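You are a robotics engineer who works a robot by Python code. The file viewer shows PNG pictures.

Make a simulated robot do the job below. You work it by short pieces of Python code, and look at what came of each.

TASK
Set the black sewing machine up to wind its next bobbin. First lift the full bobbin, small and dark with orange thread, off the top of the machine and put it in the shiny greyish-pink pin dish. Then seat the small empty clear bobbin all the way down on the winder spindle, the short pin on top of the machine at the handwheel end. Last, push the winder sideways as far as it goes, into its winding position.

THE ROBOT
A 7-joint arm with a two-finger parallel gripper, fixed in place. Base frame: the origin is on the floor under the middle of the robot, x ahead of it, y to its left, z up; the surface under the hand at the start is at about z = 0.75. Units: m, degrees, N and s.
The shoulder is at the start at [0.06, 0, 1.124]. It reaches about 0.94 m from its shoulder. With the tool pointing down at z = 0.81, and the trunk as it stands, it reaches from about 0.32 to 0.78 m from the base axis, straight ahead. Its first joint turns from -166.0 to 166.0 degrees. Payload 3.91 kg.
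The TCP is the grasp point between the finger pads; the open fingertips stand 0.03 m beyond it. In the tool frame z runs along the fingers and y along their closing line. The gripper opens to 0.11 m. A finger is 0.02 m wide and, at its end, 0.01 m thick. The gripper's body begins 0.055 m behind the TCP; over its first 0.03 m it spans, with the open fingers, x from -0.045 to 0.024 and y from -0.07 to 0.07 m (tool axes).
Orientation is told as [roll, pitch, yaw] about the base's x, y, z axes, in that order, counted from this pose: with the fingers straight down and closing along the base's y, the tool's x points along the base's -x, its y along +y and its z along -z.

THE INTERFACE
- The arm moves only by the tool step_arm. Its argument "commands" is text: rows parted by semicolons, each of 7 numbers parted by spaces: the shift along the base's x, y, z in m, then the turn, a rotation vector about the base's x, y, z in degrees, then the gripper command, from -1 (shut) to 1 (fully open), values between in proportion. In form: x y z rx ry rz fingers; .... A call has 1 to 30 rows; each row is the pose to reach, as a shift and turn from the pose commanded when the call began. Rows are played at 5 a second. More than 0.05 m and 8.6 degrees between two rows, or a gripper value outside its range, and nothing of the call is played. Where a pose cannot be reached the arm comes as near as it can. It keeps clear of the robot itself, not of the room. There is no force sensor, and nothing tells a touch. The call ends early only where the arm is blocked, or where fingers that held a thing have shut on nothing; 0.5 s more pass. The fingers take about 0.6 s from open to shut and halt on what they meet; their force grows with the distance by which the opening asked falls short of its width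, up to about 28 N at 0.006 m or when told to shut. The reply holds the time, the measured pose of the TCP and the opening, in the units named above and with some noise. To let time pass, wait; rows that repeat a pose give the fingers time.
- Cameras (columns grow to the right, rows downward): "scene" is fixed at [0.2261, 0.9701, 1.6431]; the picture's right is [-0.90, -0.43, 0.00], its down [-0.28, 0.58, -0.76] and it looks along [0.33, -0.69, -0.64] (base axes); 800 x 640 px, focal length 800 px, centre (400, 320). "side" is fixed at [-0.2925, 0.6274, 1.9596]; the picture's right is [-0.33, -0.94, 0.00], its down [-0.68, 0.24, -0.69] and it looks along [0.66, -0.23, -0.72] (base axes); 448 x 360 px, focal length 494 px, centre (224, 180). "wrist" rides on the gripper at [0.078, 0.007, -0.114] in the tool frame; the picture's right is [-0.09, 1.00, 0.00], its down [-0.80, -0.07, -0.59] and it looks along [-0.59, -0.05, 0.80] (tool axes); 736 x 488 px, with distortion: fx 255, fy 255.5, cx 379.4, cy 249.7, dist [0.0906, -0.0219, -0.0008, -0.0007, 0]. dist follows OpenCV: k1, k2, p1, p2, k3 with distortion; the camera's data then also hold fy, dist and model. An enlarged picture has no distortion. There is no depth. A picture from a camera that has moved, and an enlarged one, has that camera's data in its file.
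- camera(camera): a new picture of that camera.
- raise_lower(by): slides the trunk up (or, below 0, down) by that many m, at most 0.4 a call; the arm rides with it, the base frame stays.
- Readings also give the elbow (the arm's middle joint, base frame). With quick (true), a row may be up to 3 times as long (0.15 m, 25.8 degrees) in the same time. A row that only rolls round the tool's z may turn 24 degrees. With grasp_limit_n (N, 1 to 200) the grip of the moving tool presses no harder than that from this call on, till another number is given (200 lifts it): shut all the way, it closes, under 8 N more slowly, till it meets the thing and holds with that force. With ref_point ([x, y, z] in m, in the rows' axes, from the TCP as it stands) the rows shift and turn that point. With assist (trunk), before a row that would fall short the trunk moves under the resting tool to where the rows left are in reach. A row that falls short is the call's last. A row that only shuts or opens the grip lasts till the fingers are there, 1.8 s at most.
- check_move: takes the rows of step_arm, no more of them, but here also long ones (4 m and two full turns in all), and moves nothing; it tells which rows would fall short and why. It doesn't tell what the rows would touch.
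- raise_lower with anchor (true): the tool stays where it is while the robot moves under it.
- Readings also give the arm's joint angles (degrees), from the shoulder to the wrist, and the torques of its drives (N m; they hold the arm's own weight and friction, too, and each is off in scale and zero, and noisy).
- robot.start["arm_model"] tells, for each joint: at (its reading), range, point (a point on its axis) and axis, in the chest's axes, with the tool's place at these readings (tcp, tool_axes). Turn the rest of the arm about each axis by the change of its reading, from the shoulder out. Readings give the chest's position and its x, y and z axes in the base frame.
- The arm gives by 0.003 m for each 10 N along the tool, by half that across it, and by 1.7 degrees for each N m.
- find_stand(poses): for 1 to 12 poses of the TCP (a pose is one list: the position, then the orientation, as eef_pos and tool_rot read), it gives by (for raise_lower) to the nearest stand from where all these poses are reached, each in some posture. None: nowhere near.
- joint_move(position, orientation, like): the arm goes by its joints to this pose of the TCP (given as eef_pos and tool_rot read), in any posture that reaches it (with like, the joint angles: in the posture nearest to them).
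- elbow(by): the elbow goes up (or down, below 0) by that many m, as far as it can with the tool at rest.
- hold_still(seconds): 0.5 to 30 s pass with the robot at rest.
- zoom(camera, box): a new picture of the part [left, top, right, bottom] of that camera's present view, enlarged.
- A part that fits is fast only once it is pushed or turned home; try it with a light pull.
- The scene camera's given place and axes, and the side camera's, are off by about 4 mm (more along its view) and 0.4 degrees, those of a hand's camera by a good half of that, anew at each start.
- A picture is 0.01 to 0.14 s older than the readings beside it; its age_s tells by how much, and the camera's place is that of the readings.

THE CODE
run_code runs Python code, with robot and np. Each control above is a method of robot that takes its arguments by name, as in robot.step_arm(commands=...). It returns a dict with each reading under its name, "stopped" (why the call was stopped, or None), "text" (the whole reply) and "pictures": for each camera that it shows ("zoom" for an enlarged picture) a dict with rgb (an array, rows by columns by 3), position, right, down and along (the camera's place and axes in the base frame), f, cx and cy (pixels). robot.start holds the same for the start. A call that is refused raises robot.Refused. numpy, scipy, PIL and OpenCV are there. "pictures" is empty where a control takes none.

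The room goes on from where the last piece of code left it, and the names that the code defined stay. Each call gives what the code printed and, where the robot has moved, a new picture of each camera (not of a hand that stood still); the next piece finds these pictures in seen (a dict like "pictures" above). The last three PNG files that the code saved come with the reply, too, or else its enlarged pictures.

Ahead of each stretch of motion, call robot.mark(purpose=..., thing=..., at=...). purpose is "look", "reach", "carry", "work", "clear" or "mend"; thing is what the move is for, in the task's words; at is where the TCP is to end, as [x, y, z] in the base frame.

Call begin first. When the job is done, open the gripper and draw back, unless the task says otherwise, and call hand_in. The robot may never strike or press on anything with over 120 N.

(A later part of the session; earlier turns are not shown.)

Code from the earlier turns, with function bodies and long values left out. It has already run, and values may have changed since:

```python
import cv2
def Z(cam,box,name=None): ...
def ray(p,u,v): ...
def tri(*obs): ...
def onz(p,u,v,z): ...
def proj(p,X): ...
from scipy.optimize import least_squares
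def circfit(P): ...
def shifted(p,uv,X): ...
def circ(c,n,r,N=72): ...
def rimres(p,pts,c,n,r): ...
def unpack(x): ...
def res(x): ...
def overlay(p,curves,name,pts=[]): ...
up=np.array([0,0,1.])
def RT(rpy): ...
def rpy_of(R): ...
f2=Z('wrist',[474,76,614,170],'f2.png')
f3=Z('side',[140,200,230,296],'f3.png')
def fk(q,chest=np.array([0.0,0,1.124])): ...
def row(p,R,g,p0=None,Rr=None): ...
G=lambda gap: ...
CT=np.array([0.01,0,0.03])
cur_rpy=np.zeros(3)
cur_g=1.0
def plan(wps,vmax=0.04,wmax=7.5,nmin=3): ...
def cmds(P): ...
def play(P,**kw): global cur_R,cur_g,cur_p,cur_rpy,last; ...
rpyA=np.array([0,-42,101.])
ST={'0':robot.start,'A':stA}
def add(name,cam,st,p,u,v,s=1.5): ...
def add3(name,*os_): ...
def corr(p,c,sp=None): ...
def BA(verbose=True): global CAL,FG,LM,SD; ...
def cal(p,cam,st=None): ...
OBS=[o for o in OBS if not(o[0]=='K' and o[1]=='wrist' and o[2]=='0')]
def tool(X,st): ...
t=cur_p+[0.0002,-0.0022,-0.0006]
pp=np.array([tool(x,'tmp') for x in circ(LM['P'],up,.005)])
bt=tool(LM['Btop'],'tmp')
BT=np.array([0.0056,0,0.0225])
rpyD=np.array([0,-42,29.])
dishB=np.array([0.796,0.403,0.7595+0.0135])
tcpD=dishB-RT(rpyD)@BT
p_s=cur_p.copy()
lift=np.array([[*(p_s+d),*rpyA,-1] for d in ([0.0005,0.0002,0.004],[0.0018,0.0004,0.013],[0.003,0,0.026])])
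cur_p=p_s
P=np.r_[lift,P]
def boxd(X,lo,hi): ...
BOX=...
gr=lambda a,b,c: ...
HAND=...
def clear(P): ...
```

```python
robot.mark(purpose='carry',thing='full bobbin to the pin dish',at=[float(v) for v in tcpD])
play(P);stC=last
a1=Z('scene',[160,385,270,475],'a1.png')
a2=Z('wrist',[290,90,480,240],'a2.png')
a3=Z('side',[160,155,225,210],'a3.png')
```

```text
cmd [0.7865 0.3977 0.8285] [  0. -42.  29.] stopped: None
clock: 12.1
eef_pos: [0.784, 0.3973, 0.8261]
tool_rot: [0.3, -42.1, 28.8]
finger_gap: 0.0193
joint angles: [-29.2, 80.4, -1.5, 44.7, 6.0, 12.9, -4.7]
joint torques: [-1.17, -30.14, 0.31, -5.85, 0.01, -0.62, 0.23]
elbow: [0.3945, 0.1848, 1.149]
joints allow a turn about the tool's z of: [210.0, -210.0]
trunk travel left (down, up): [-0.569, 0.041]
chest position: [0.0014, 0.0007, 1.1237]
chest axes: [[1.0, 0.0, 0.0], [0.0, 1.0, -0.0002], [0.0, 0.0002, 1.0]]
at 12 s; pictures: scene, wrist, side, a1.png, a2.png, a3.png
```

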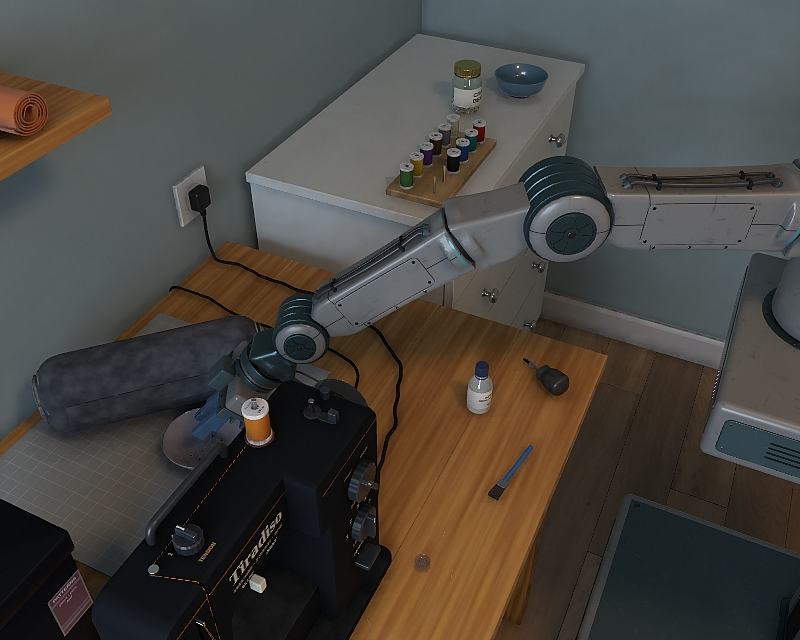

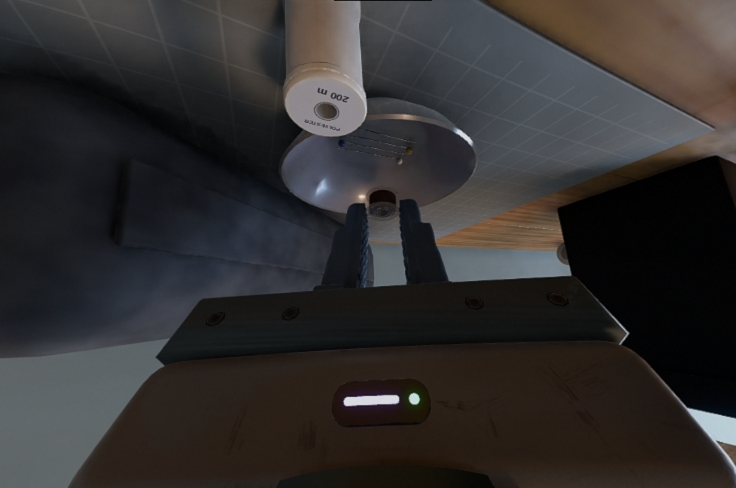

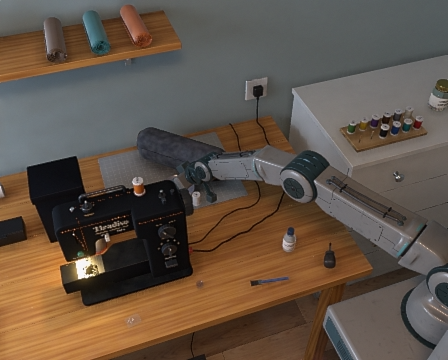

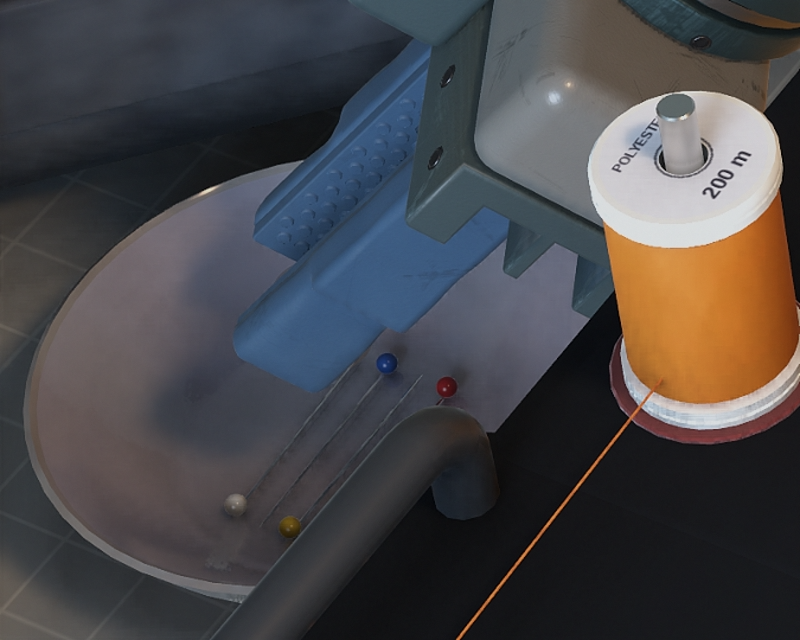

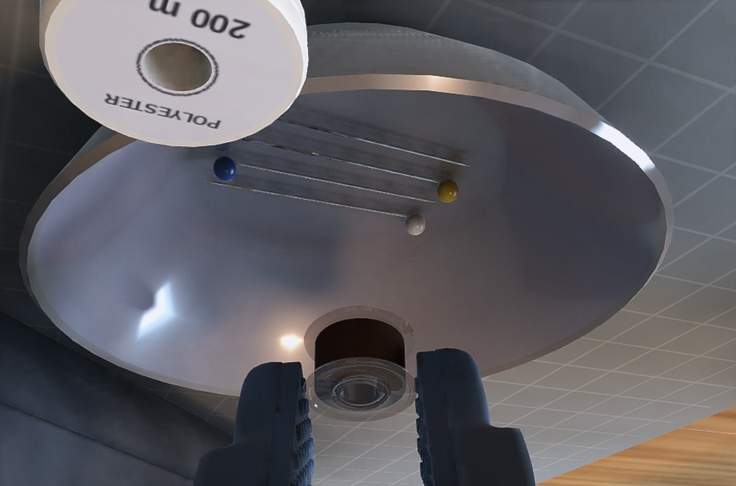

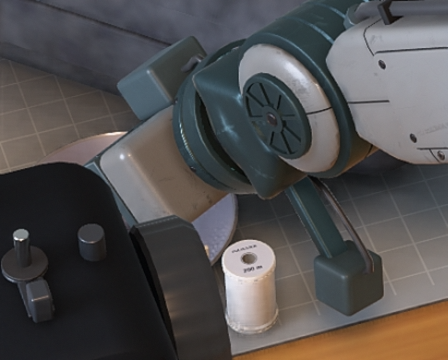

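```python
ST['C']=stC
add('blue','wrist','C',a2,225,168);add('yellow','wrist','C',a2,448,191);add('white','wrist','C',a2,416,224);add('wspool','wrist','C',a2,177,68,2)
BA()
pc=cal(a2,'wrist','C')
topv=[(309,385),(325,364),(360,357),(395,364),(414,386),(395,413),(362,421),(328,414)]
botv=[(304,343),(318,318),(358,305),(395,314),(412,336)]
tC=np.array(stC['eef_pos'])+SD['C'][:3];RC=RT(stC['tool_rot'])
def res(x):
    n=np.array([x[3],x[4],1]);n/=np.linalg.norm(n);c=x[:3]
    return np.r_[np.array(rimres(pc,topv,c,n,.0103)+rimres(pc,botv,c-n*.011,n,.0103))/.0003,(RC.T@(c-tC)-BT)/.001]
s=least_squares(res,[*(tC+RC@BT),0,0]);n=np.array([*s.x[3:],1]);n/=np.linalg.norm(n)
print(s.x,np.degrees(np.arccos(n[2])),tool(s.x[:3],'C'));low=circ(s.x[:3]-n*.0114,n,.0103)[:,2].min();print('low',low,'tcp-low',tC[2]-low)
```

```text
rms 0.6512731434555759 FG [-0.0003  0.001  -0.0016]
scene [ 0.0003 -0.0018 -0.0008] [-0.1208  0.1005 -0.3286]
side [-0.0002  0.0013  0.0028] [0.2484 0.2524 0.1656]
wrist [-0.003   0.0005  0.001 ] [-0.0227 -0.0101 -0.247 ]
Btop [0.5576 0.4789 1.0497] [0.0003 0.0004 0.0006]
Ebot [0.4442 0.4381 0.7522] [0.0005 0.0006 0.0013]
Etop [0.4442 0.438  0.7636] [0.0005 0.0006 0.0013]
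K [0.5259 0.4935 1.05  ] [0.0004 0.0005 0.0007]
P [0.5509 0.4664 1.0464] [0.0003 0.0004 0.0006]
S [0.551  0.4935 1.0553] [0.0003 0.0004 0.0006]
blue [0.8044 0.3811 0.7623] [0.0011 0.0006 0.0011]
cover [0.403  0.6423 0.7535] [0.0006 0.0009 0.0014]
dial1 [0.4763 0.511  0.9816] [0.0004 0.0006 0.0008]
dial2 [0.4765 0.5021 0.9085] [0.0005 0.0006 0.001 ]
guide [0.5785 0.7124 1.041 ] [0.0007 0.0009 0.0009]
pin [0.5832 0.5433 1.088 ] [0.0005 0.0006 0.0007]
red [0.7896 0.3813 0.7623] [0.0011 0.0007 0.0014]
white [0.8094 0.4252 0.7623] [0.001  0.0007 0.001 ]
wspool [0.7389 0.3548 0.7989] [0.0015 0.0005 0.0015]
yellow [0.7961 0.425  0.7625] [0.0009 0.0007 0.001 ]
0 [-0.      0.0001  0.0003] [ 0.0245  0.0093 -0.008 ]
A [ 0.0005  0.0002 -0.0002] [ 0.0171 -0.0505  0.0025]
B [-0.0003 -0.0004  0.    ] [ 0.0043 -0.0347  0.0218]
C [-0.0001  0.0001 -0.0001] [ 0.0096  0.0011 -0.0011]
big ((-1, -1), 'side', 'A') [-2.1429 -0.6467]
big ((1, -1), 'side', 'B') [2.8449 0.9581]
[ 0.7968  0.4026  0.8071 -0.19   -0.1355] 13.135160737504295 [ 0.0024 -0.0018  0.0233]
low 0.7936152317188325 tcp-low 0.03236440626323367
at 12 s; pictures: none, as the robot has not moved
```

```python
tcpD=np.array([0.7865,0.3977,0.7945])
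robot.mark(purpose='carry',thing='full bobbin to the pin dish',at=[float(v) for v in tcpD])
play(plan([(tcpD,rpyD,-1)],vmax=0.012))
if last['stopped'] is None and abs(last['eef_pos'][2]-tcpD[2])<0.004:
    robot.mark(purpose='clear',thing='full bobbin',at=[float(v) for v in tcpD])
    play(np.array([[*tcpD,*rpyD,G(0.03)]]))
a1=Z('scene',[160,385,270,475],'a1.png')
a2=Z('wrist',[310,140,460,250],'a2.png')
a3=Z('side',[160,155,225,210],'a3.png')
```

```text
cmd [0.7865 0.3977 0.7945] [  0. -42.  29.] stopped: None
clock: 13.4
eef_pos: [0.7856, 0.3975, 0.7942]
tool_rot: [0.3, -42.1, 28.8]
finger_gap: 0.0193
joint angles: [-29.0, 85.2, -1.4, 40.0, 5.9, 12.8, -4.7]
joint torques: [-0.83, -30.73, 0.28, -5.86, 0.05, -0.78, 0.22]
elbow: [0.3939, 0.1843, 1.1194]
joints allow a turn about the tool's z of: [210.0, -210.0]
trunk travel left (down, up): [-0.569, 0.041]
chest position: [0.0015, 0.0008, 1.1237]
chest axes: [[1.0, 0.0, -0.0001], [0.0, 1.0, -0.0003], [0.0001, 0.0003, 1.0]]
cmd [0.7865 0.3977 0.7945] [  0. -42.  29.] stopped: None
clock: 14.0
eef_pos: [0.7856, 0.3977, 0.7939]
tool_rot: [0.3, -42.1, 28.8]
finger_gap: 0.0304
joint angles: [-29.1, 85.3, -1.5, 39.9, 5.9, 12.9, -4.7]
joint torques: [-0.42, -30.67, 0.39, -5.98, -0.06, -0.75, 0.14]
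elbow: [0.3942, 0.1859, 1.1169]
joints allow a turn about the tool's z of: [210.0, -210.0]
trunk travel left (down, up): [-0.569, 0.041]
chest position: [0.0015, 0.0007, 1.1237]
chest axes: [[1.0, 0.0, -0.0001], [0.0, 1.0, -0.0002], [0.0001, 0.0002, 1.0]]
at 14 s; pictures: scene, wrist, side, a1.png, a2.png, a3.png
```

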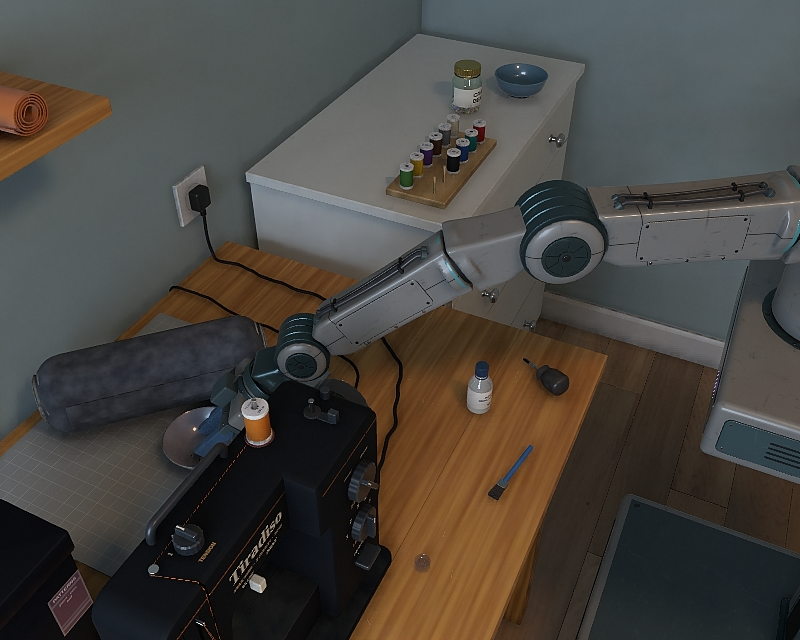

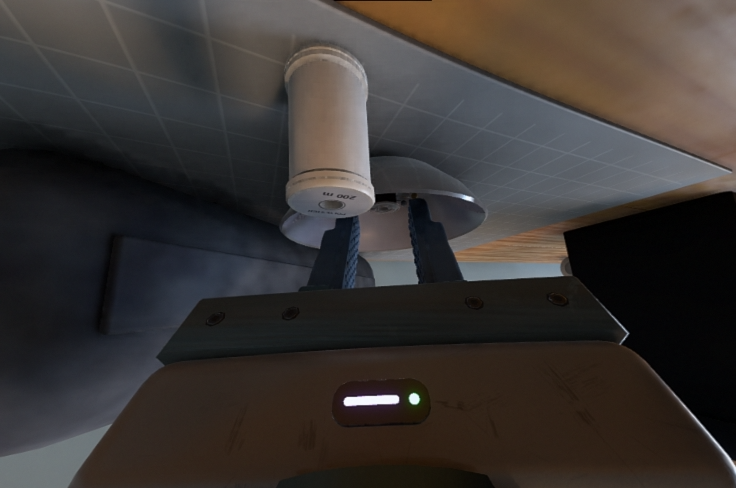

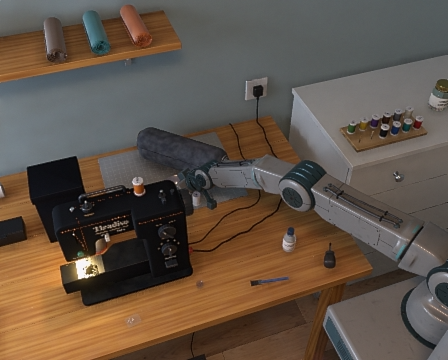

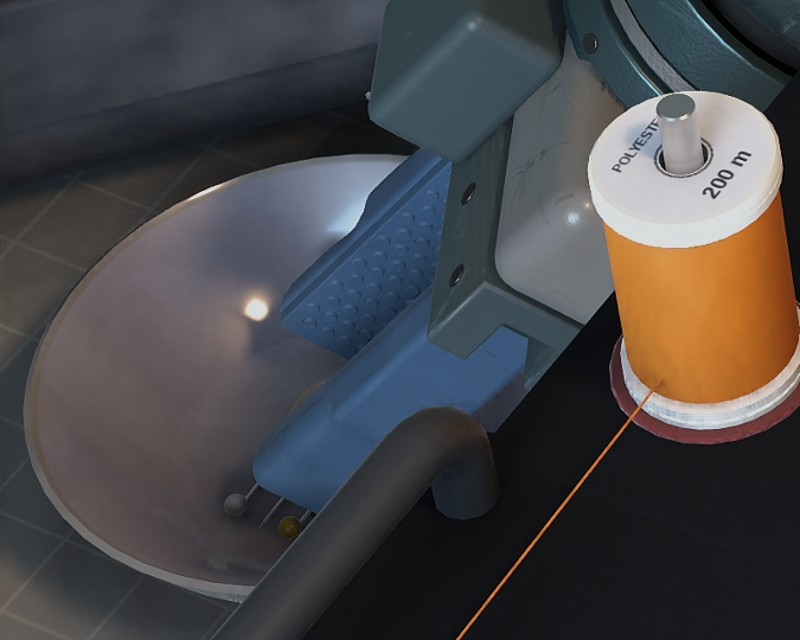

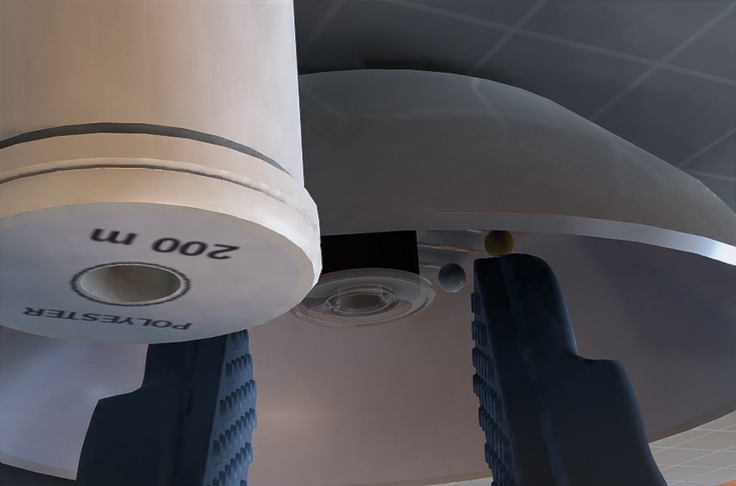

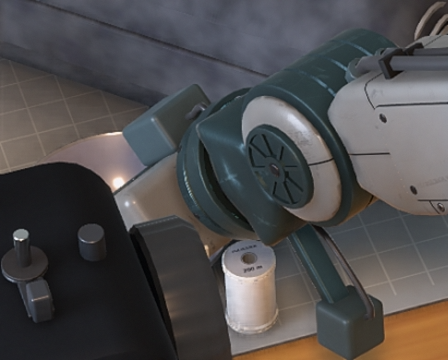

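```python
HAND=[(gr(np.linspace(-.024,.024,5),np.linspace(-.07,.07,15),[-.055,-.085,-.11]),0.0),(gr([-.045],np.linspace(-.025,.025,7),[-.055,-.085,-.11]),0.0),(np.array([[.078,.007,-.114],[.09,.007,-.13]]),.03),(gr([0],[0],[-.13,-.16,-.205]),.055)]
rpyE=np.array([0,-14,42.])
ET=np.array([0.003,0,0.0215])   # wanted place of the empty bobbin's top centre in the tool frame
Etop=np.array([0.4442,0.438,0.763])
tcpE=Etop-RT(rpyE)@ET
print('corner',tcpE+RT(rpyE)@CT,clear(np.array([[*tcpE,*rpyE,0]])))
preE=tcpE+[-0.003,-0.003,0.028]
P=plan([(tcpD+[-0.006,-0.003,0.04],rpyD,G(0.031)),([0.73,0.36,0.89],[0,-40,29],G(0.034)),([0.58,0.285,0.90],[0,-28,29],G(0.036)),([0.46,0.31,0.88],[0,-18,35],G(0.036)),([0.43,0.40,0.84],[0,-14,41],G(0.036)),(preE,rpyE,G(0.036))])
def soften(P,start=True):
    """finer steps at both ends"""
    c=np.array([*cur_p,*cur_rpy,cur_g]);Q=np.r_[[c],P]
    head=[c+(P[0]-c)*0.35] if start else []
    return np.array(head+list(P[:-1])+[Q[-2]+(Q[-1]-Q[-2])*0.75,Q[-2]+(Q[-1]-Q[-2])*0.95,Q[-1]])
P=soften(P)
print(len(P),clear(P));print(P)
print(robot.check_move(commands=cmds(np.r_[P,[[*tcpE,*rpyE,0]]]))['text'])
```

```text
corner [0.4407 0.4348 0.7531] {'machine': 0.017, 'wheel': 0.047, 'dials': 0.021, 'spool': 0.154, 'wspool': 0.234, 'base': 0.075, 'bottle': 0.186}
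20 {'machine': 0.021, 'wheel': 0.041, 'dials': 0.025, 'spool': 0.147, 'wspool': 0.027, 'base': 0.085, 'bottle': 0.103}
[[  0.7862   0.3975   0.7999   0.     -42.      29.      -0.4525]
 [  0.7855   0.3972   0.8098   0.     -42.      29.      -0.4488]
 [  0.7789   0.3938   0.8395   0.     -41.9839  29.      -0.433 ]
 [  0.76     0.3804   0.8698   0.     -41.3423  29.      -0.4069]
 [  0.7331   0.3619   0.8893   0.     -40.1493  29.      -0.3835]
 [  0.7013   0.341    0.894    0.     -38.2256  29.      -0.3695]
 [  0.6696   0.3197   0.8969   0.     -35.7235  29.      -0.3591]
 [  0.6364   0.3006   0.8988   0.     -32.8564  29.      -0.3512]
 [  0.6005   0.2874   0.8998   0.     -29.7213  29.      -0.3463]
 [  0.5624   0.2856   0.8994   0.     -26.5827  29.2134  -0.3455]
 [  0.5245   0.2901   0.8954   0.     -23.5909  30.5683  -0.3455]
 [  0.4876   0.2982   0.8888   0.     -20.5931  32.6718  -0.3455]
 [  0.4555   0.3145   0.8774   0.     -17.4585  35.5781  -0.3455]
 [  0.44     0.3469   0.8642   0.     -15.4275  38.1483  -0.3455]
 [  0.4316   0.3814   0.8498   0.     -14.2408  40.1553  -0.3455]
 [  0.4309   0.4096   0.8334   0.     -14.      41.3549  -0.3455]
 [  0.4359   0.4259   0.8197   0.     -14.      41.8458  -0.3455]
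 [  0.4386   0.4316   0.8144   0.     -14.      41.9615  -0.3455]
 [  0.4393   0.4331   0.8129   0.     -14.      41.9923  -0.3455]
 [  0.4395   0.4335   0.8126   0.     -14.      42.      -0.3455]]
every row is in reach
at 14 s; pictures: scene, wrist, side
```

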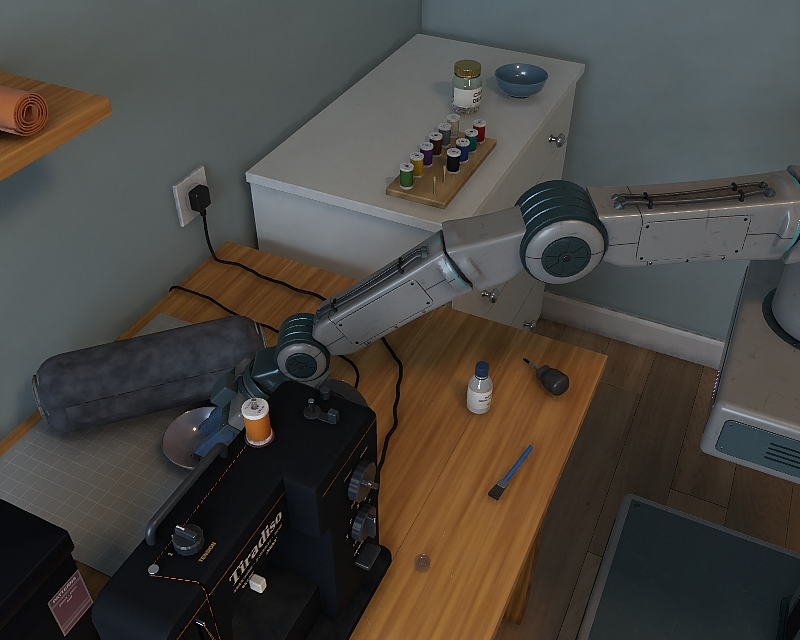

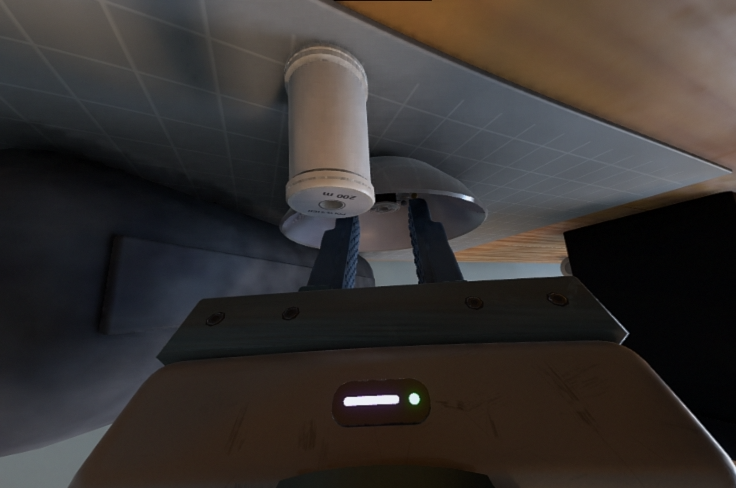

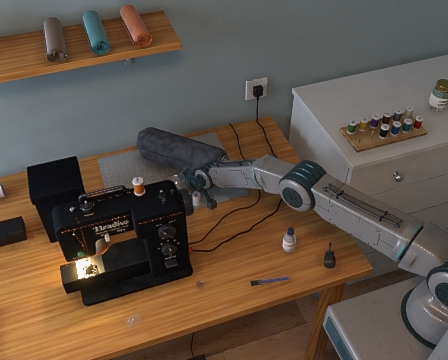

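```python
print('switch',tri((cal(f2,'wrist','0'),141,280),(cal(f3,'side'),246,188)))
robot.mark(purpose='reach',thing='empty clear bobbin',at=[float(v) for v in tcpE])
play(P);stD=last
a1=Z('scene',[385,510,465,580],'a1.png')
a2=Z('wrist',[335,150,435,225],'a2.png')
a3=Z('side',[178,260,218,294],'a3.png')
```

```text
switch (array([0.5133, 0.4397, 0.8322]), [0.0006, 0.0006])
cmd [0.4395 0.4335 0.8126] [  0. -14.  42.] stopped: None
clock: 18.3
eef_pos: [0.4399, 0.4346, 0.8128]
tool_rot: [-0.1, -14.0, 41.9]
finger_gap: 0.0365
joint angles: [-52.9, 55.8, -4.8, 97.2, 7.7, 13.5, 1.6]
joint torques: [-0.68, -24.08, 0.06, -3.84, 0.0, -0.19, 0.18]
elbow: [0.2642, 0.263, 1.3055]
joints allow a turn about the tool's z of: [220.0, -240.0]
trunk travel left (down, up): [-0.569, 0.041]
chest position: [0.0014, 0.0008, 1.1237]
chest axes: [[1.0, 0.0, 0.0], [0.0, 1.0, -0.0002], [0.0, 0.0002, 1.0]]
at 18 s; pictures: scene, wrist, side, a1.png, a2.png, a3.png
```

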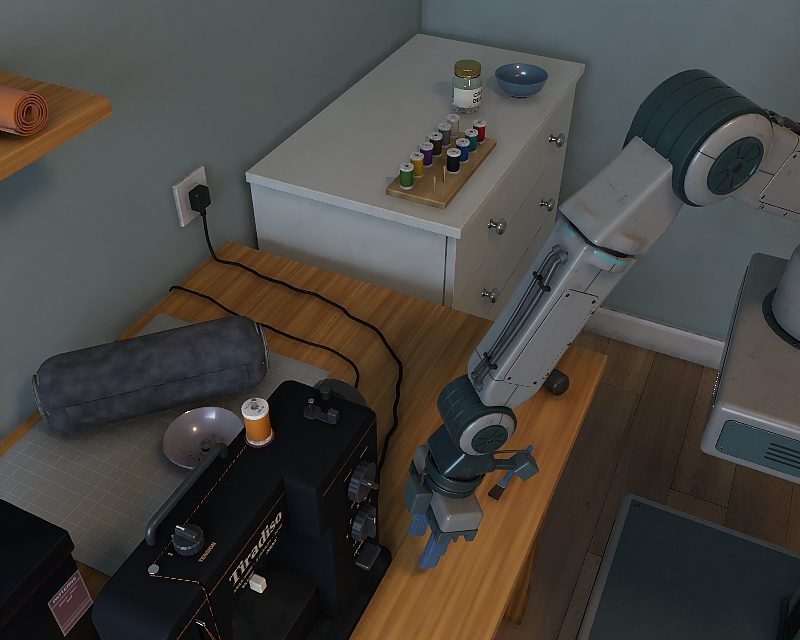

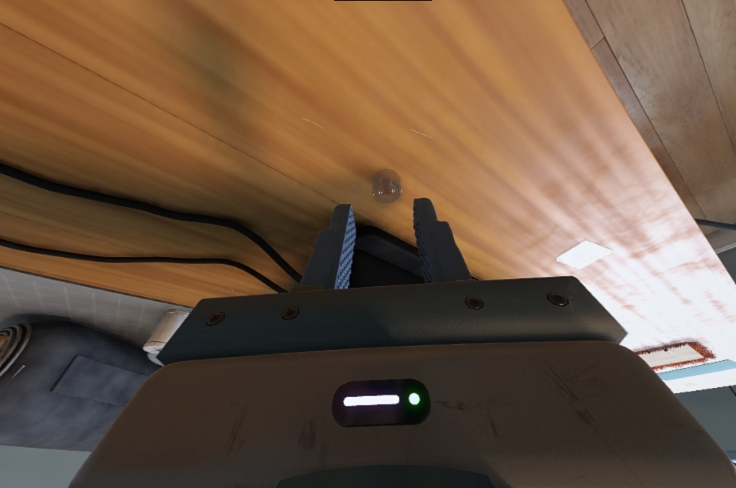

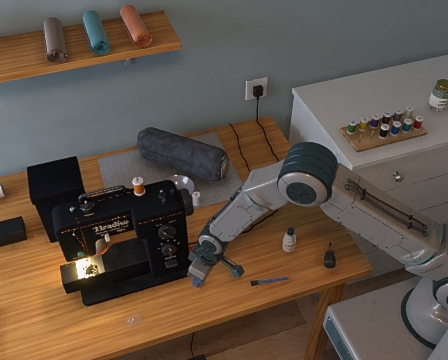

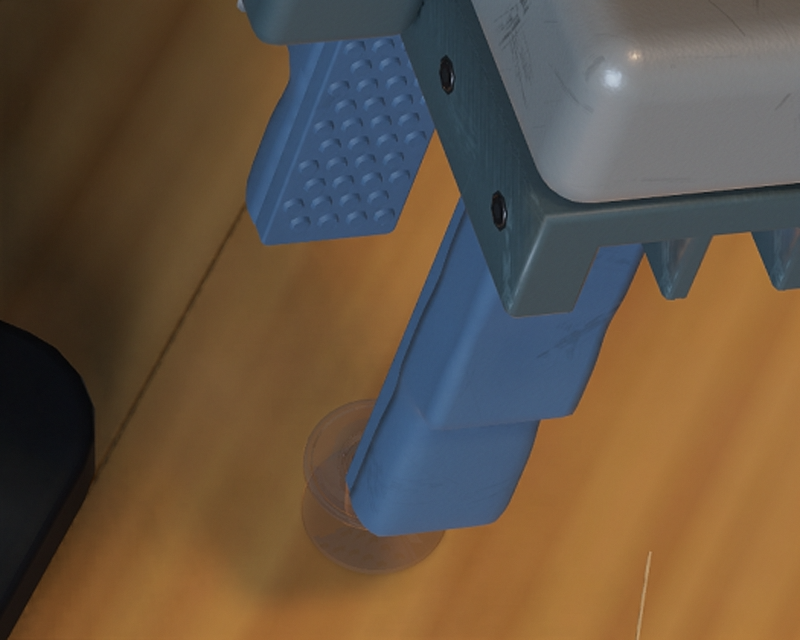

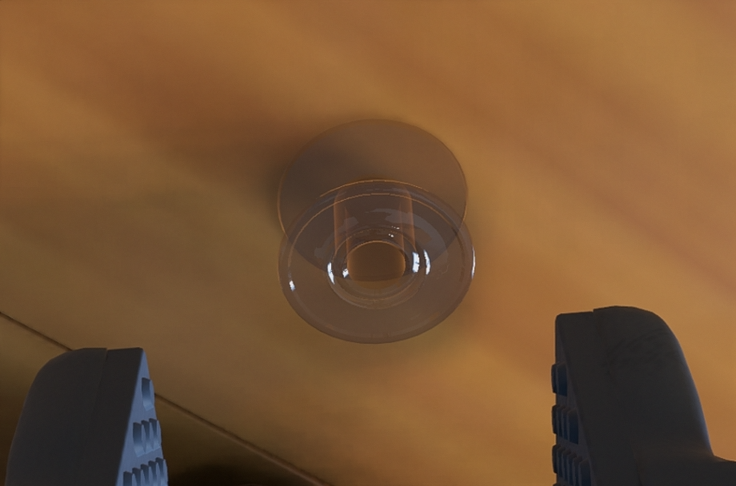

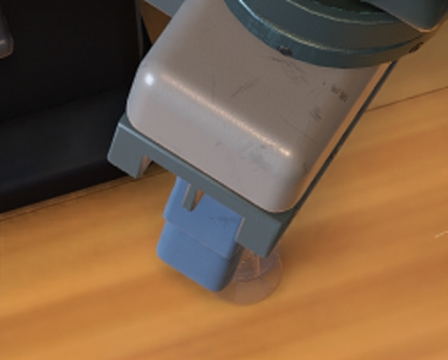

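```python
ST['D']=stD
h2=Z('wrist',[362,166,412,206],'h2.png')
add('Etop','wrist','D',a2,377.5,264,2);add('Ebot','wrist','D',a2,373,199,2.5)
add((-1,-1),'scene','D',a1,264,245,2);add((1,-1),'scene','D',a1,394,233,2)
BA()
print(tool(LM['Etop'],'D'))
pe=cal(h2,'wrist','D')
overlay(pe,[circ(LM['Etop']-up*.0004,up,.0103),circ(LM['Ebot']+up*.0004,up,.0103),circ(LM['Etop'],up,.0032)],'ov.png')
```

```text
rms 0.8394033320871135 FG [-0.0001  0.0011 -0.001 ]
scene [ 0.0001 -0.0024 -0.0034] [-0.2226  0.1347 -0.1369]
side [ 0.0005  0.0018 -0.0011] [0.2351 0.2198 0.2723]
wrist [-0.003  -0.      0.0009] [-0.0287  0.0166 -0.2146]
Btop [0.5576 0.4794 1.049 ] [0.0002 0.0004 0.0005]
Ebot [0.4444 0.4391 0.7496] [0.0004 0.0004 0.0008]
Etop [0.4443 0.439  0.7611] [0.0003 0.0004 0.0008]
K [0.5258 0.4941 1.0492] [0.0004 0.0005 0.0006]
P [0.5509 0.4669 1.0456] [0.0002 0.0004 0.0005]
S [0.5511 0.494  1.0546] [0.0002 0.0004 0.0005]
blue [0.8052 0.3815 0.7609] [0.001  0.0005 0.001 ]
cover [0.4031 0.6441 0.7512] [0.0004 0.0007 0.0011]
dial1 [0.4763 0.5118 0.9803] [0.0004 0.0005 0.0008]
dial2 [0.4766 0.5031 0.9069] [0.0004 0.0005 0.0008]
guide [0.5792 0.7137 1.0405] [0.0007 0.0008 0.0009]
pin [0.5835 0.5439 1.0876] [0.0004 0.0006 0.0007]
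red [0.7904 0.3818 0.7609] [0.001  0.0007 0.0012]
white [0.8102 0.4259 0.7611] [0.0008 0.0006 0.0009]
wspool [0.7396 0.355  0.7976] [0.0014 0.0005 0.0015]
yellow [0.7969 0.4257 0.7612] [0.0008 0.0006 0.0009]
0 [-0.0001  0.      0.0002] [ 0.0109 -0.0191 -0.0155]
A [ 0.0005  0.0004 -0.0002] [ 0.0312 -0.0783 -0.0013]
B [-0.0002 -0.0002 -0.0001] [ 0.0047 -0.0319  0.0158]
C [-0.0002  0.0001 -0.0002] [ 0.0125 -0.0008 -0.011 ]
D [-0.     -0.0003  0.0003] [-0.0021  0.0417  0.0166]
big ((-1, -1), 'side', 'A') [-2.6268 -0.8616]
big ((1, -1), 'side', 'B') [2.9494 0.7692]
big ((-1, -1), 'scene', 'D') [1.3403 2.4988]
big ((1, -1), 'scene', 'D') [2.2538 2.012 ]
[0.0063 0.0007 0.052 ]
at 18 s; pictures: h2.png, ov.png
```

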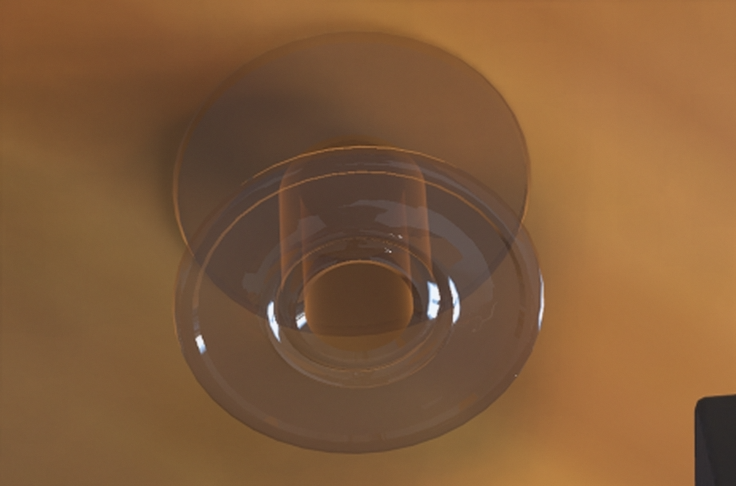

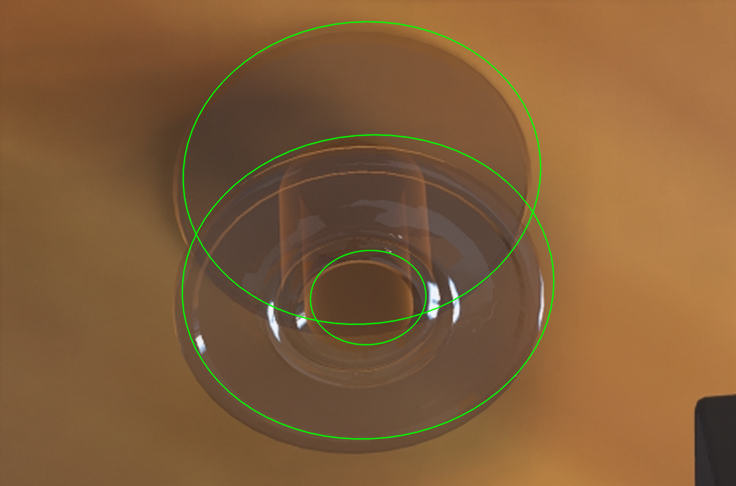

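```python
print(h2['position'],a2['position'],h2['along'],a2['along'])
Etop=np.array([0.4445,0.4391,0.7616])
tcpE=Etop-RT(rpyE)@ET;print(tcpE,tcpE+RT(rpyE)@CT)
def line(p,rpy,g,fr):
    c=np.array([*cur_p,*cur_rpy,cur_g]);e=np.array([*p,*rpy,g]);return np.array([c+(e-c)*f for f in fr])
robot.mark(purpose='reach',thing='empty clear bobbin',at=[float(v) for v in tcpE])
play(line(tcpE,rpyE,G(0.03),[.15,.42,.68,.86,.96,1]));stE=last
ST['E']=last;SD['E']=np.zeros(6);print(tool(Etop,'E'))
a1=Z('scene',[385,520,465,590],'a1.png')
a2=Z('wrist',[335,170,435,245],'a2.png')
a3=Z('side',[178,265,218,299],'a3.png')
```

```text
[0.3598 0.3697 0.9041] [0.3598 0.3697 0.9041] [ 0.6069  0.4719 -0.6395] [ 0.6069  0.4719 -0.6395]
[0.4428 0.4376 0.7832] [0.441  0.4359 0.7517]
cmd [0.4428 0.4376 0.7832] [  0. -14.  42.] stopped: None
clock: 20.1
eef_pos: [0.4426, 0.4364, 0.7841]
tool_rot: [-0.1, -14.0, 41.9]
finger_gap: 0.0302
joint angles: [-52.7, 59.8, -4.4, 94.9, 7.7, 11.9, 1.6]
joint torques: [-0.8, -24.92, 0.14, -3.51, -0.03, -0.28, 0.25]
elbow: [0.2752, 0.2739, 1.2816]
joints allow a turn about the tool's z of: [220.0, -240.0]
trunk travel left (down, up): [-0.569, 0.041]
chest position: [0.0014, 0.0007, 1.1237]
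chest axes: [[1.0, 0.0, 0.0], [0.0, 1.0, -0.0002], [0.0, 0.0002, 1.0]]
[0.0023 0.0008 0.0226]
at 20 s; pictures: scene, wrist, side, a1.png, a2.png, a3.png
```

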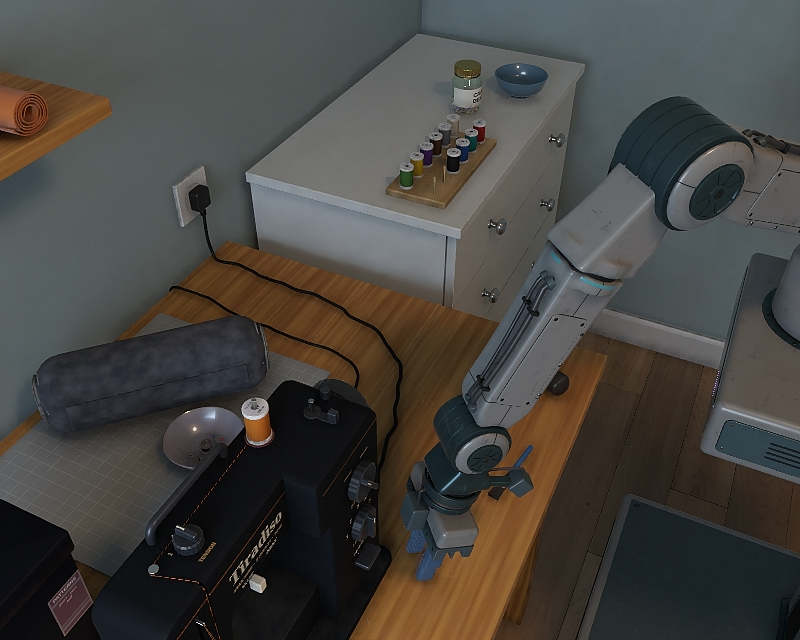

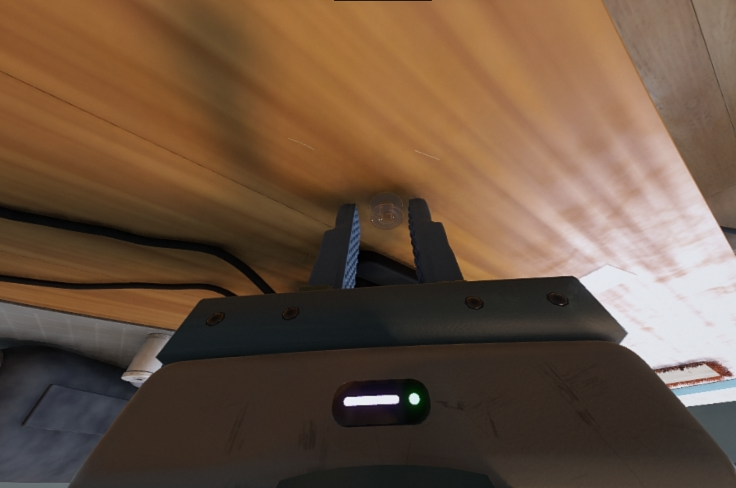

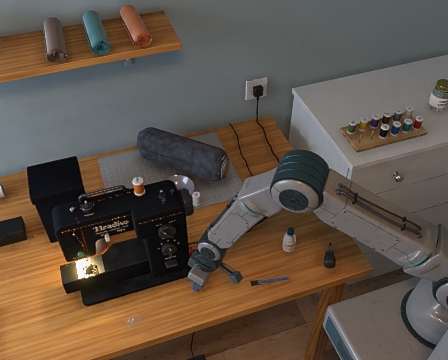

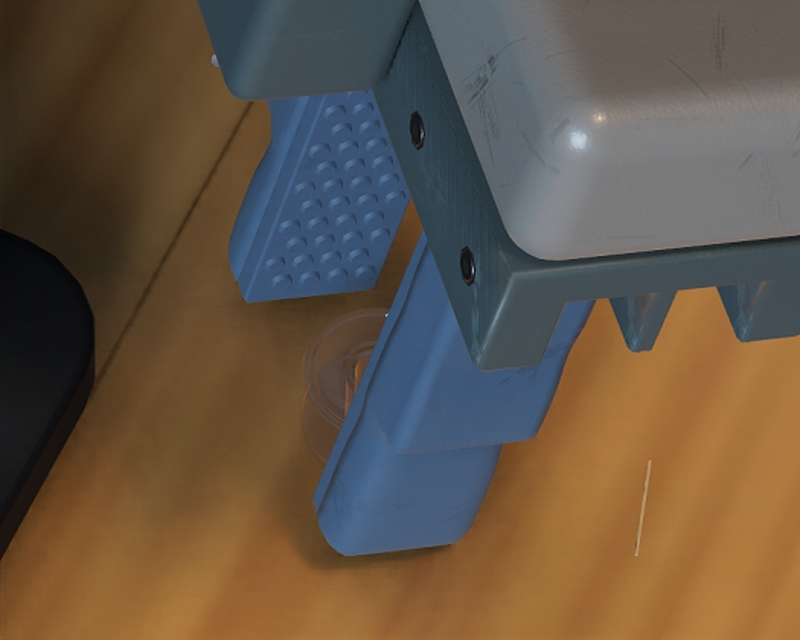

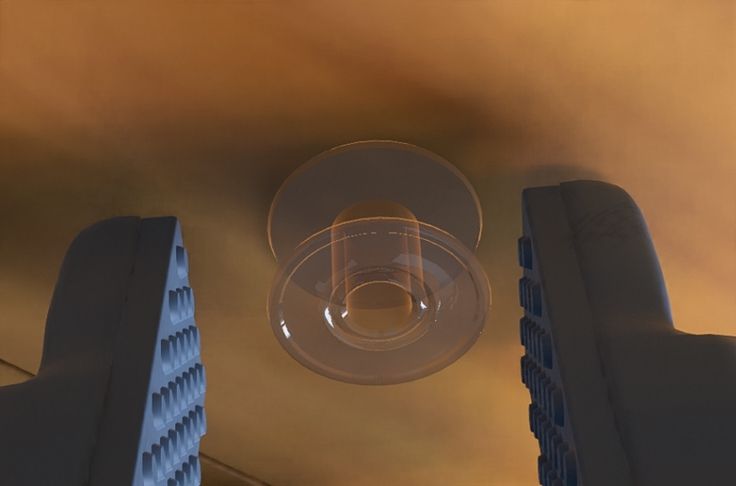

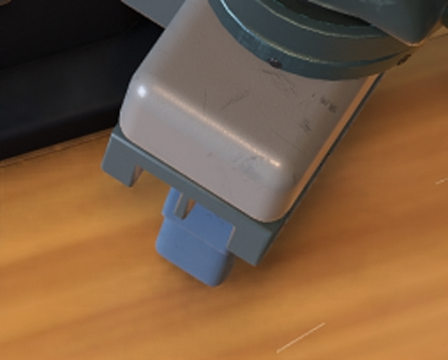

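```python
h1=Z('wrist',[335,170,435,245],'h1.png');print(h1['position'],a2['position'])
play(np.array([[*tcpE,*rpyE,-1]]),grasp_limit_n=20);stF=last
h2=Z('wrist',[335,170,435,245],'h2.png')
h3=Z('scene',[400,540,445,585],'h3.png')
```

```text
[0.3611 0.3726 0.8749] [0.3611 0.3726 0.8749]
cmd [0.4428 0.4376 0.7832] [  0. -14.  42.] stopped: None
clock: 20.9
eef_pos: [0.4426, 0.4369, 0.7841]
tool_rot: [-0.1, -14.0, 41.9]
finger_gap: 0.0187
joint angles: [-52.7, 59.8, -4.4, 94.8, 7.7, 11.9, 1.7]
joint torques: [-0.95, -24.17, -0.11, -3.79, -0.05, -0.13, 0.2]
elbow: [0.2737, 0.2755, 1.2829]
joints allow a turn about the tool's z of: [220.0, -240.0]
trunk travel left (down, up): [-0.569, 0.041]
chest position: [0.0014, 0.0008, 1.1237]
chest axes: [[1.0, 0.0, 0.0], [0.0, 1.0, -0.0002], [0.0, 0.0002, 1.0]]
at 21 s; pictures: scene, wrist, side, h1.png, h2.png, h3.png
```

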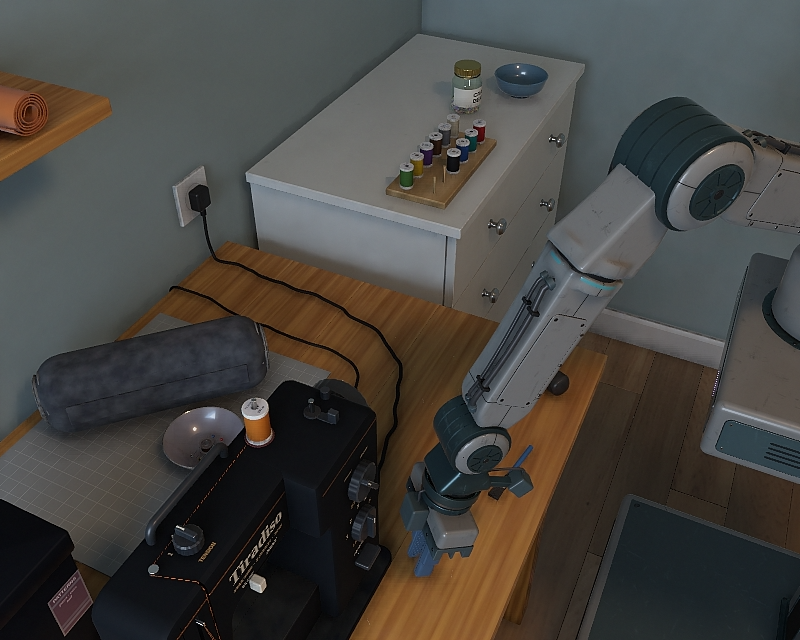

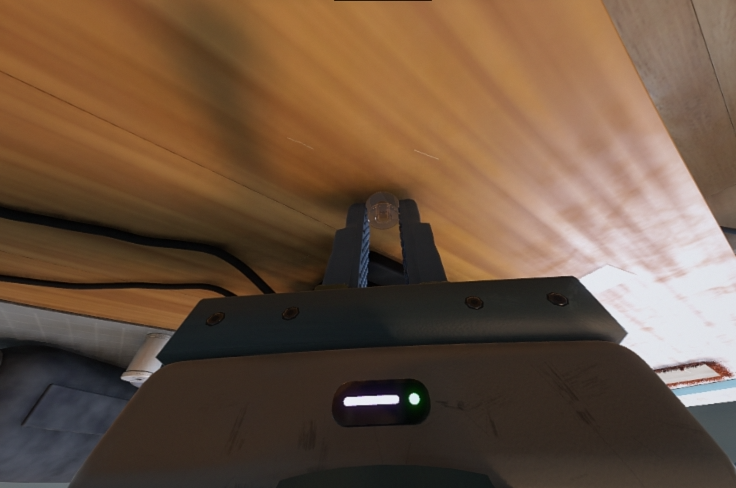

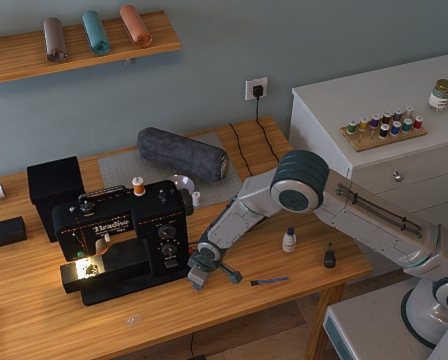

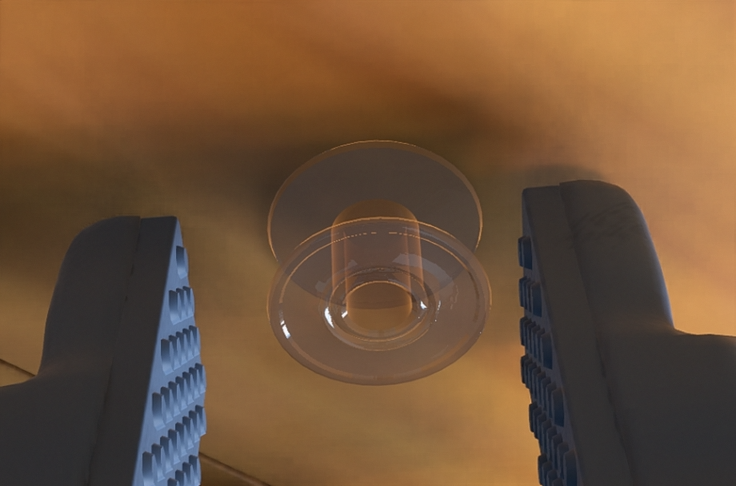

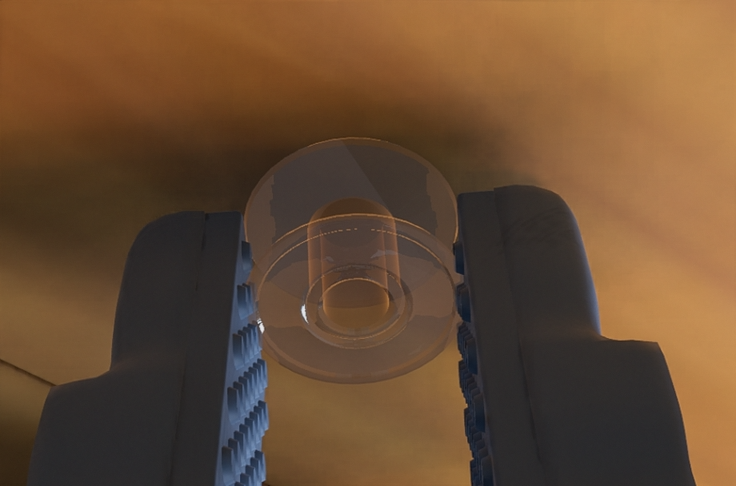

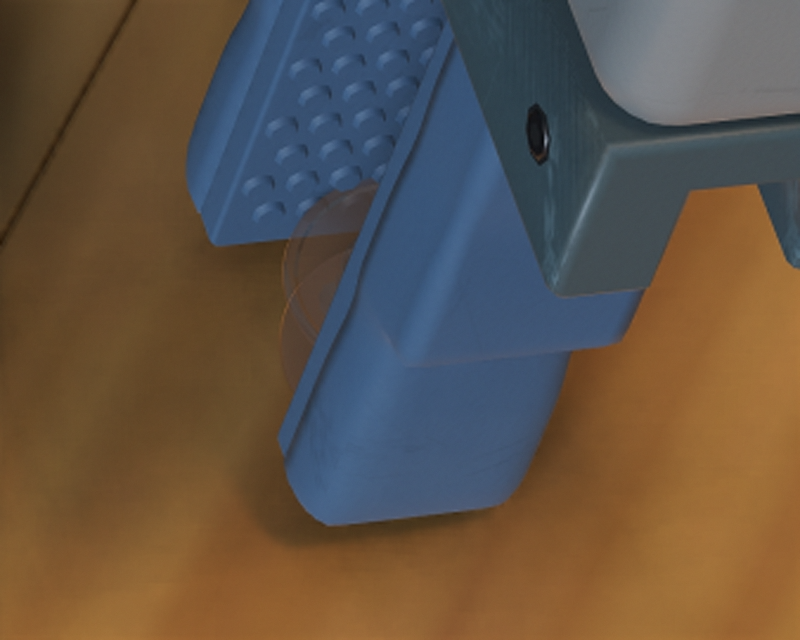

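```python
ST['F']=stF;SD['F']=np.zeros(6)
WB=[348,180,418,236]
k2=Z('wrist',WB,'k2.png')
print({a:b for a,b in k2.items() if a!='rgb'});print({a:b for a,b in h2.items() if a!='rgb'})
# consistency of two zooms
s_=k2['f']/h2['f'];M=np.array([[s_,0,k2['cx']-s_*h2['cx']],[0,s_,k2['cy']-s_*h2['cy']]])
w=cv2.warpAffine(h2['rgb'],M,(736,486))
gy=lambda a: cv2.cvtColor(a,cv2.COLOR_RGB2GRAY).astype(np.float32)
print(cv2.findTransformECC(gy(k2['rgb']),gy(w),np.eye(2,3,dtype=np.float32),cv2.MOTION_AFFINE))
for o in OBS:
    if o[0] in('Etop','Ebot'): print(o[:3],proj(cal(o[3],o[1],o[2] if o[1]=='wrist' else None),LM[o[0]])[0],o[4:6],o[3]['f'],o[3]['cx'],o[3]['cy'])
```

```text
{'position': array([0.3611, 0.3731, 0.8749]), 'right': array([-0.6013,  0.7988,  0.0189]), 'down': array([0.5195, 0.373 , 0.7687]), 'along': array([ 0.607 ,  0.4721, -0.6393]), 'f': 2237.3, 'cx': 336.5, 'cy': 605.9, 'age_s': 0.033}
{'position': array([0.3611, 0.3731, 0.8749]), 'right': array([-0.6013,  0.7988,  0.0189]), 'down': array([0.5195, 0.373 , 0.7687]), 'along': array([ 0.607 ,  0.4721, -0.6393]), 'f': 1672.7, 'cx': 331.5, 'cy': 517.1, 'age_s': 0.033}
(0.9982775126910368, array([[ 1.0009,  0.0001, -0.0861],
       [ 0.    ,  0.9996, -0.2246]], dtype=float32))
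('Etop', 'scene', '0') [390.6417 296.5254] (392, 298) 12806.7 32.0 -3552.0
('Etop', 'wrist', '0') [370.802  254.8197] (371, 255) 3817.2 -1233.1 2569.1
('Etop', 'side', '0') [219.2285 173.8158] (220, 174) 5538.9 492.8 -984.8
('Ebot', 'scene', '0') [386.9906 378.8819] (388, 380) 12806.7 32.0 -3552.0
('Ebot', 'wrist', '0') [345.3333 246.638 ] (346, 247) 3817.2 -1233.1 2569.1
('Ebot', 'side', '0') [220.6329 198.6936] (222, 199) 5538.9 492.8 -984.8
('Etop', 'wrist', 'D') [380.9584 260.7802] (377.5, 264) 1683.3 331.0 647.9
('Ebot', 'wrist', 'D') [377.4381 195.3279] (373, 199) 1683.3 331.0 647.9
at 21 s; pictures: k2.png
```

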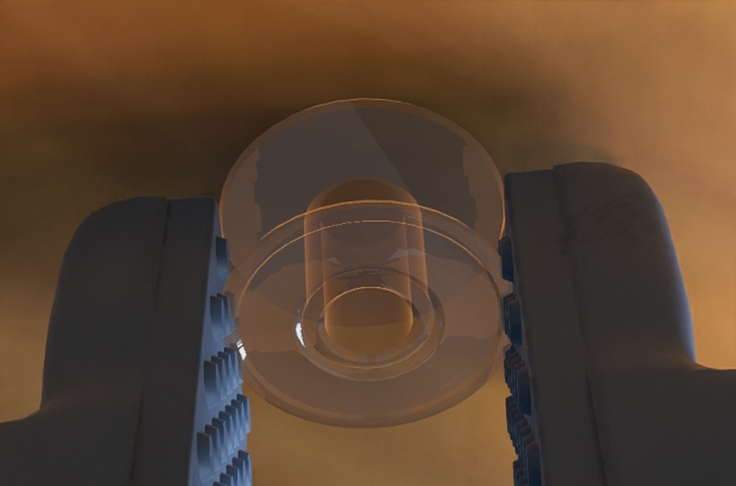

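```python
from scipy.ndimage import map_coordinates,gaussian_filter
def edges(p,curve,w=6,sig=1.0):
    """refine projected curve points to the strongest colour edge along their normals"""
    im=gaussian_filter(p['rgb'].astype(float),(sig,sig,0));uv=proj(p,curve);t=np.gradient(uv,axis=0);t/=np.linalg.norm(t,axis=1)[:,None];nr=np.c_[t[:,1],-t[:,0]]
    s=np.arange(-w,w+.01,.25);out=[]
    for q,n,tt in zip(uv,nr,t):
        pr=0
        for k in (-2,-1,0,1,2):
            xy=q+s[:,None]*n+k*tt;pr=pr+np.stack([map_coordinates(im[...,c],[xy[:,1],xy[:,0]],order=1) for c in range(3)],1)
        g=np.linalg.norm(np.gradient(pr,axis=0),axis=1);g=gaussian_filter(g,2);out.append(q+s[g.argmax()]*n)
    return np.array(out)
pk=cal(k2,'wrist','F')
botE=[(220,203),(234,163),(280,119),(365,97.5),(440,114),(485,154),(504,197)]
topE=[(370,427.5),(300,413.5),(440,410),(480,380),(260,386)]
for H in (0.0113,):
    def res(x):
        c=np.array([x[0],x[1],0.7502]);return np.array(rimres(pk,botE,c,up,x[2])+rimres(pk,topE,c+up*x[3],up,x[2]))*1e3
    s=least_squares(res,[.444,.439,.0103,H]);print(s.x*1e3,s.fun)
cE=np.array([*s.x[:2],0.75]);RE=s.x[2];HE=s.x[3]+.0004
overlay(pk,[circ(cE+up*.0002,up,RE),circ(cE+up*(HE-.0002),up,RE),circ(cE+up*HE,up,.0032),circ(cE,up,.0032),circ(cE+up*.0009,up,.0042)],'ov.png',[cE])
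EB=tool(cE,'F');nE=RT(stF['tool_rot']).T@up;print(EB,nE,proj(pk,cE))
Sx=np.array([0.5511,0.4940,1.0546])
hov=Sx+[0,0,0.006]-RT(rpyE)@EB
P=plan([(tcpE+[-0.002,-0.002,0.03],rpyE,-1),([0.425,0.42,0.96],rpyE,-1),([0.44,0.43,1.09],rpyE,-1),([0.50,0.467,1.135],rpyE,-1),(hov+[-0.004,-0.002,0.022],rpyE,-1)])
P=np.r_[soften(P)[:-3],[[*(hov+d),*rpyE,-1] for d in ([-0.003,-0.0015,0.02],[0,0,0.010],[0,0,0.004],[0,0,0.001],[0,0,0])]]
print(len(P),clear(P));print(P[:,:3]+RT(rpyE)@EB)
print(robot.check_move(commands=cmds(P))['text'])
```

```text
[444.9826 437.695   10.0462  11.4446] [ 0.1731  0.0681  0.0459 -0.0154 -0.0002 -0.1399  0.0878  0.3226 -0.04
  0.1238 -0.1804 -0.4454]
[ 0.006  -0.0009  0.0336] [-0.2419 -0.0017 -0.9703] [[362.6519 209.695 ]]
19 {'machine': 0.016, 'wheel': 0.044, 'dials': 0.02, 'spool': 0.071, 'wspool': 0.235, 'base': 0.079, 'bottle': 0.188}
[[0.4448 0.4381 0.7544]
 [0.4442 0.4375 0.7642]
 [0.4417 0.435  0.7944]
 [0.4368 0.4302 0.8317]
 [0.4316 0.425  0.869 ]
 [0.4279 0.4214 0.9066]
 [0.4277 0.4211 0.9445]
 [0.4301 0.4227 0.9824]
 [0.4346 0.4257 1.02  ]
 [0.4426 0.431  1.0567]
 [0.4644 0.4448 1.0839]
 [0.4936 0.4627 1.0997]
 [0.5215 0.4785 1.0973]
 [0.539  0.4878 1.0884]
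 [0.5481 0.4925 1.0806]
 [0.5511 0.494  1.0706]
 [0.5511 0.494  1.0646]
 [0.5511 0.494  1.0616]
 [0.5511 0.494  1.0606]]
every row is in reach
at 21 s; pictures: scene, wrist, side, ov.png
```

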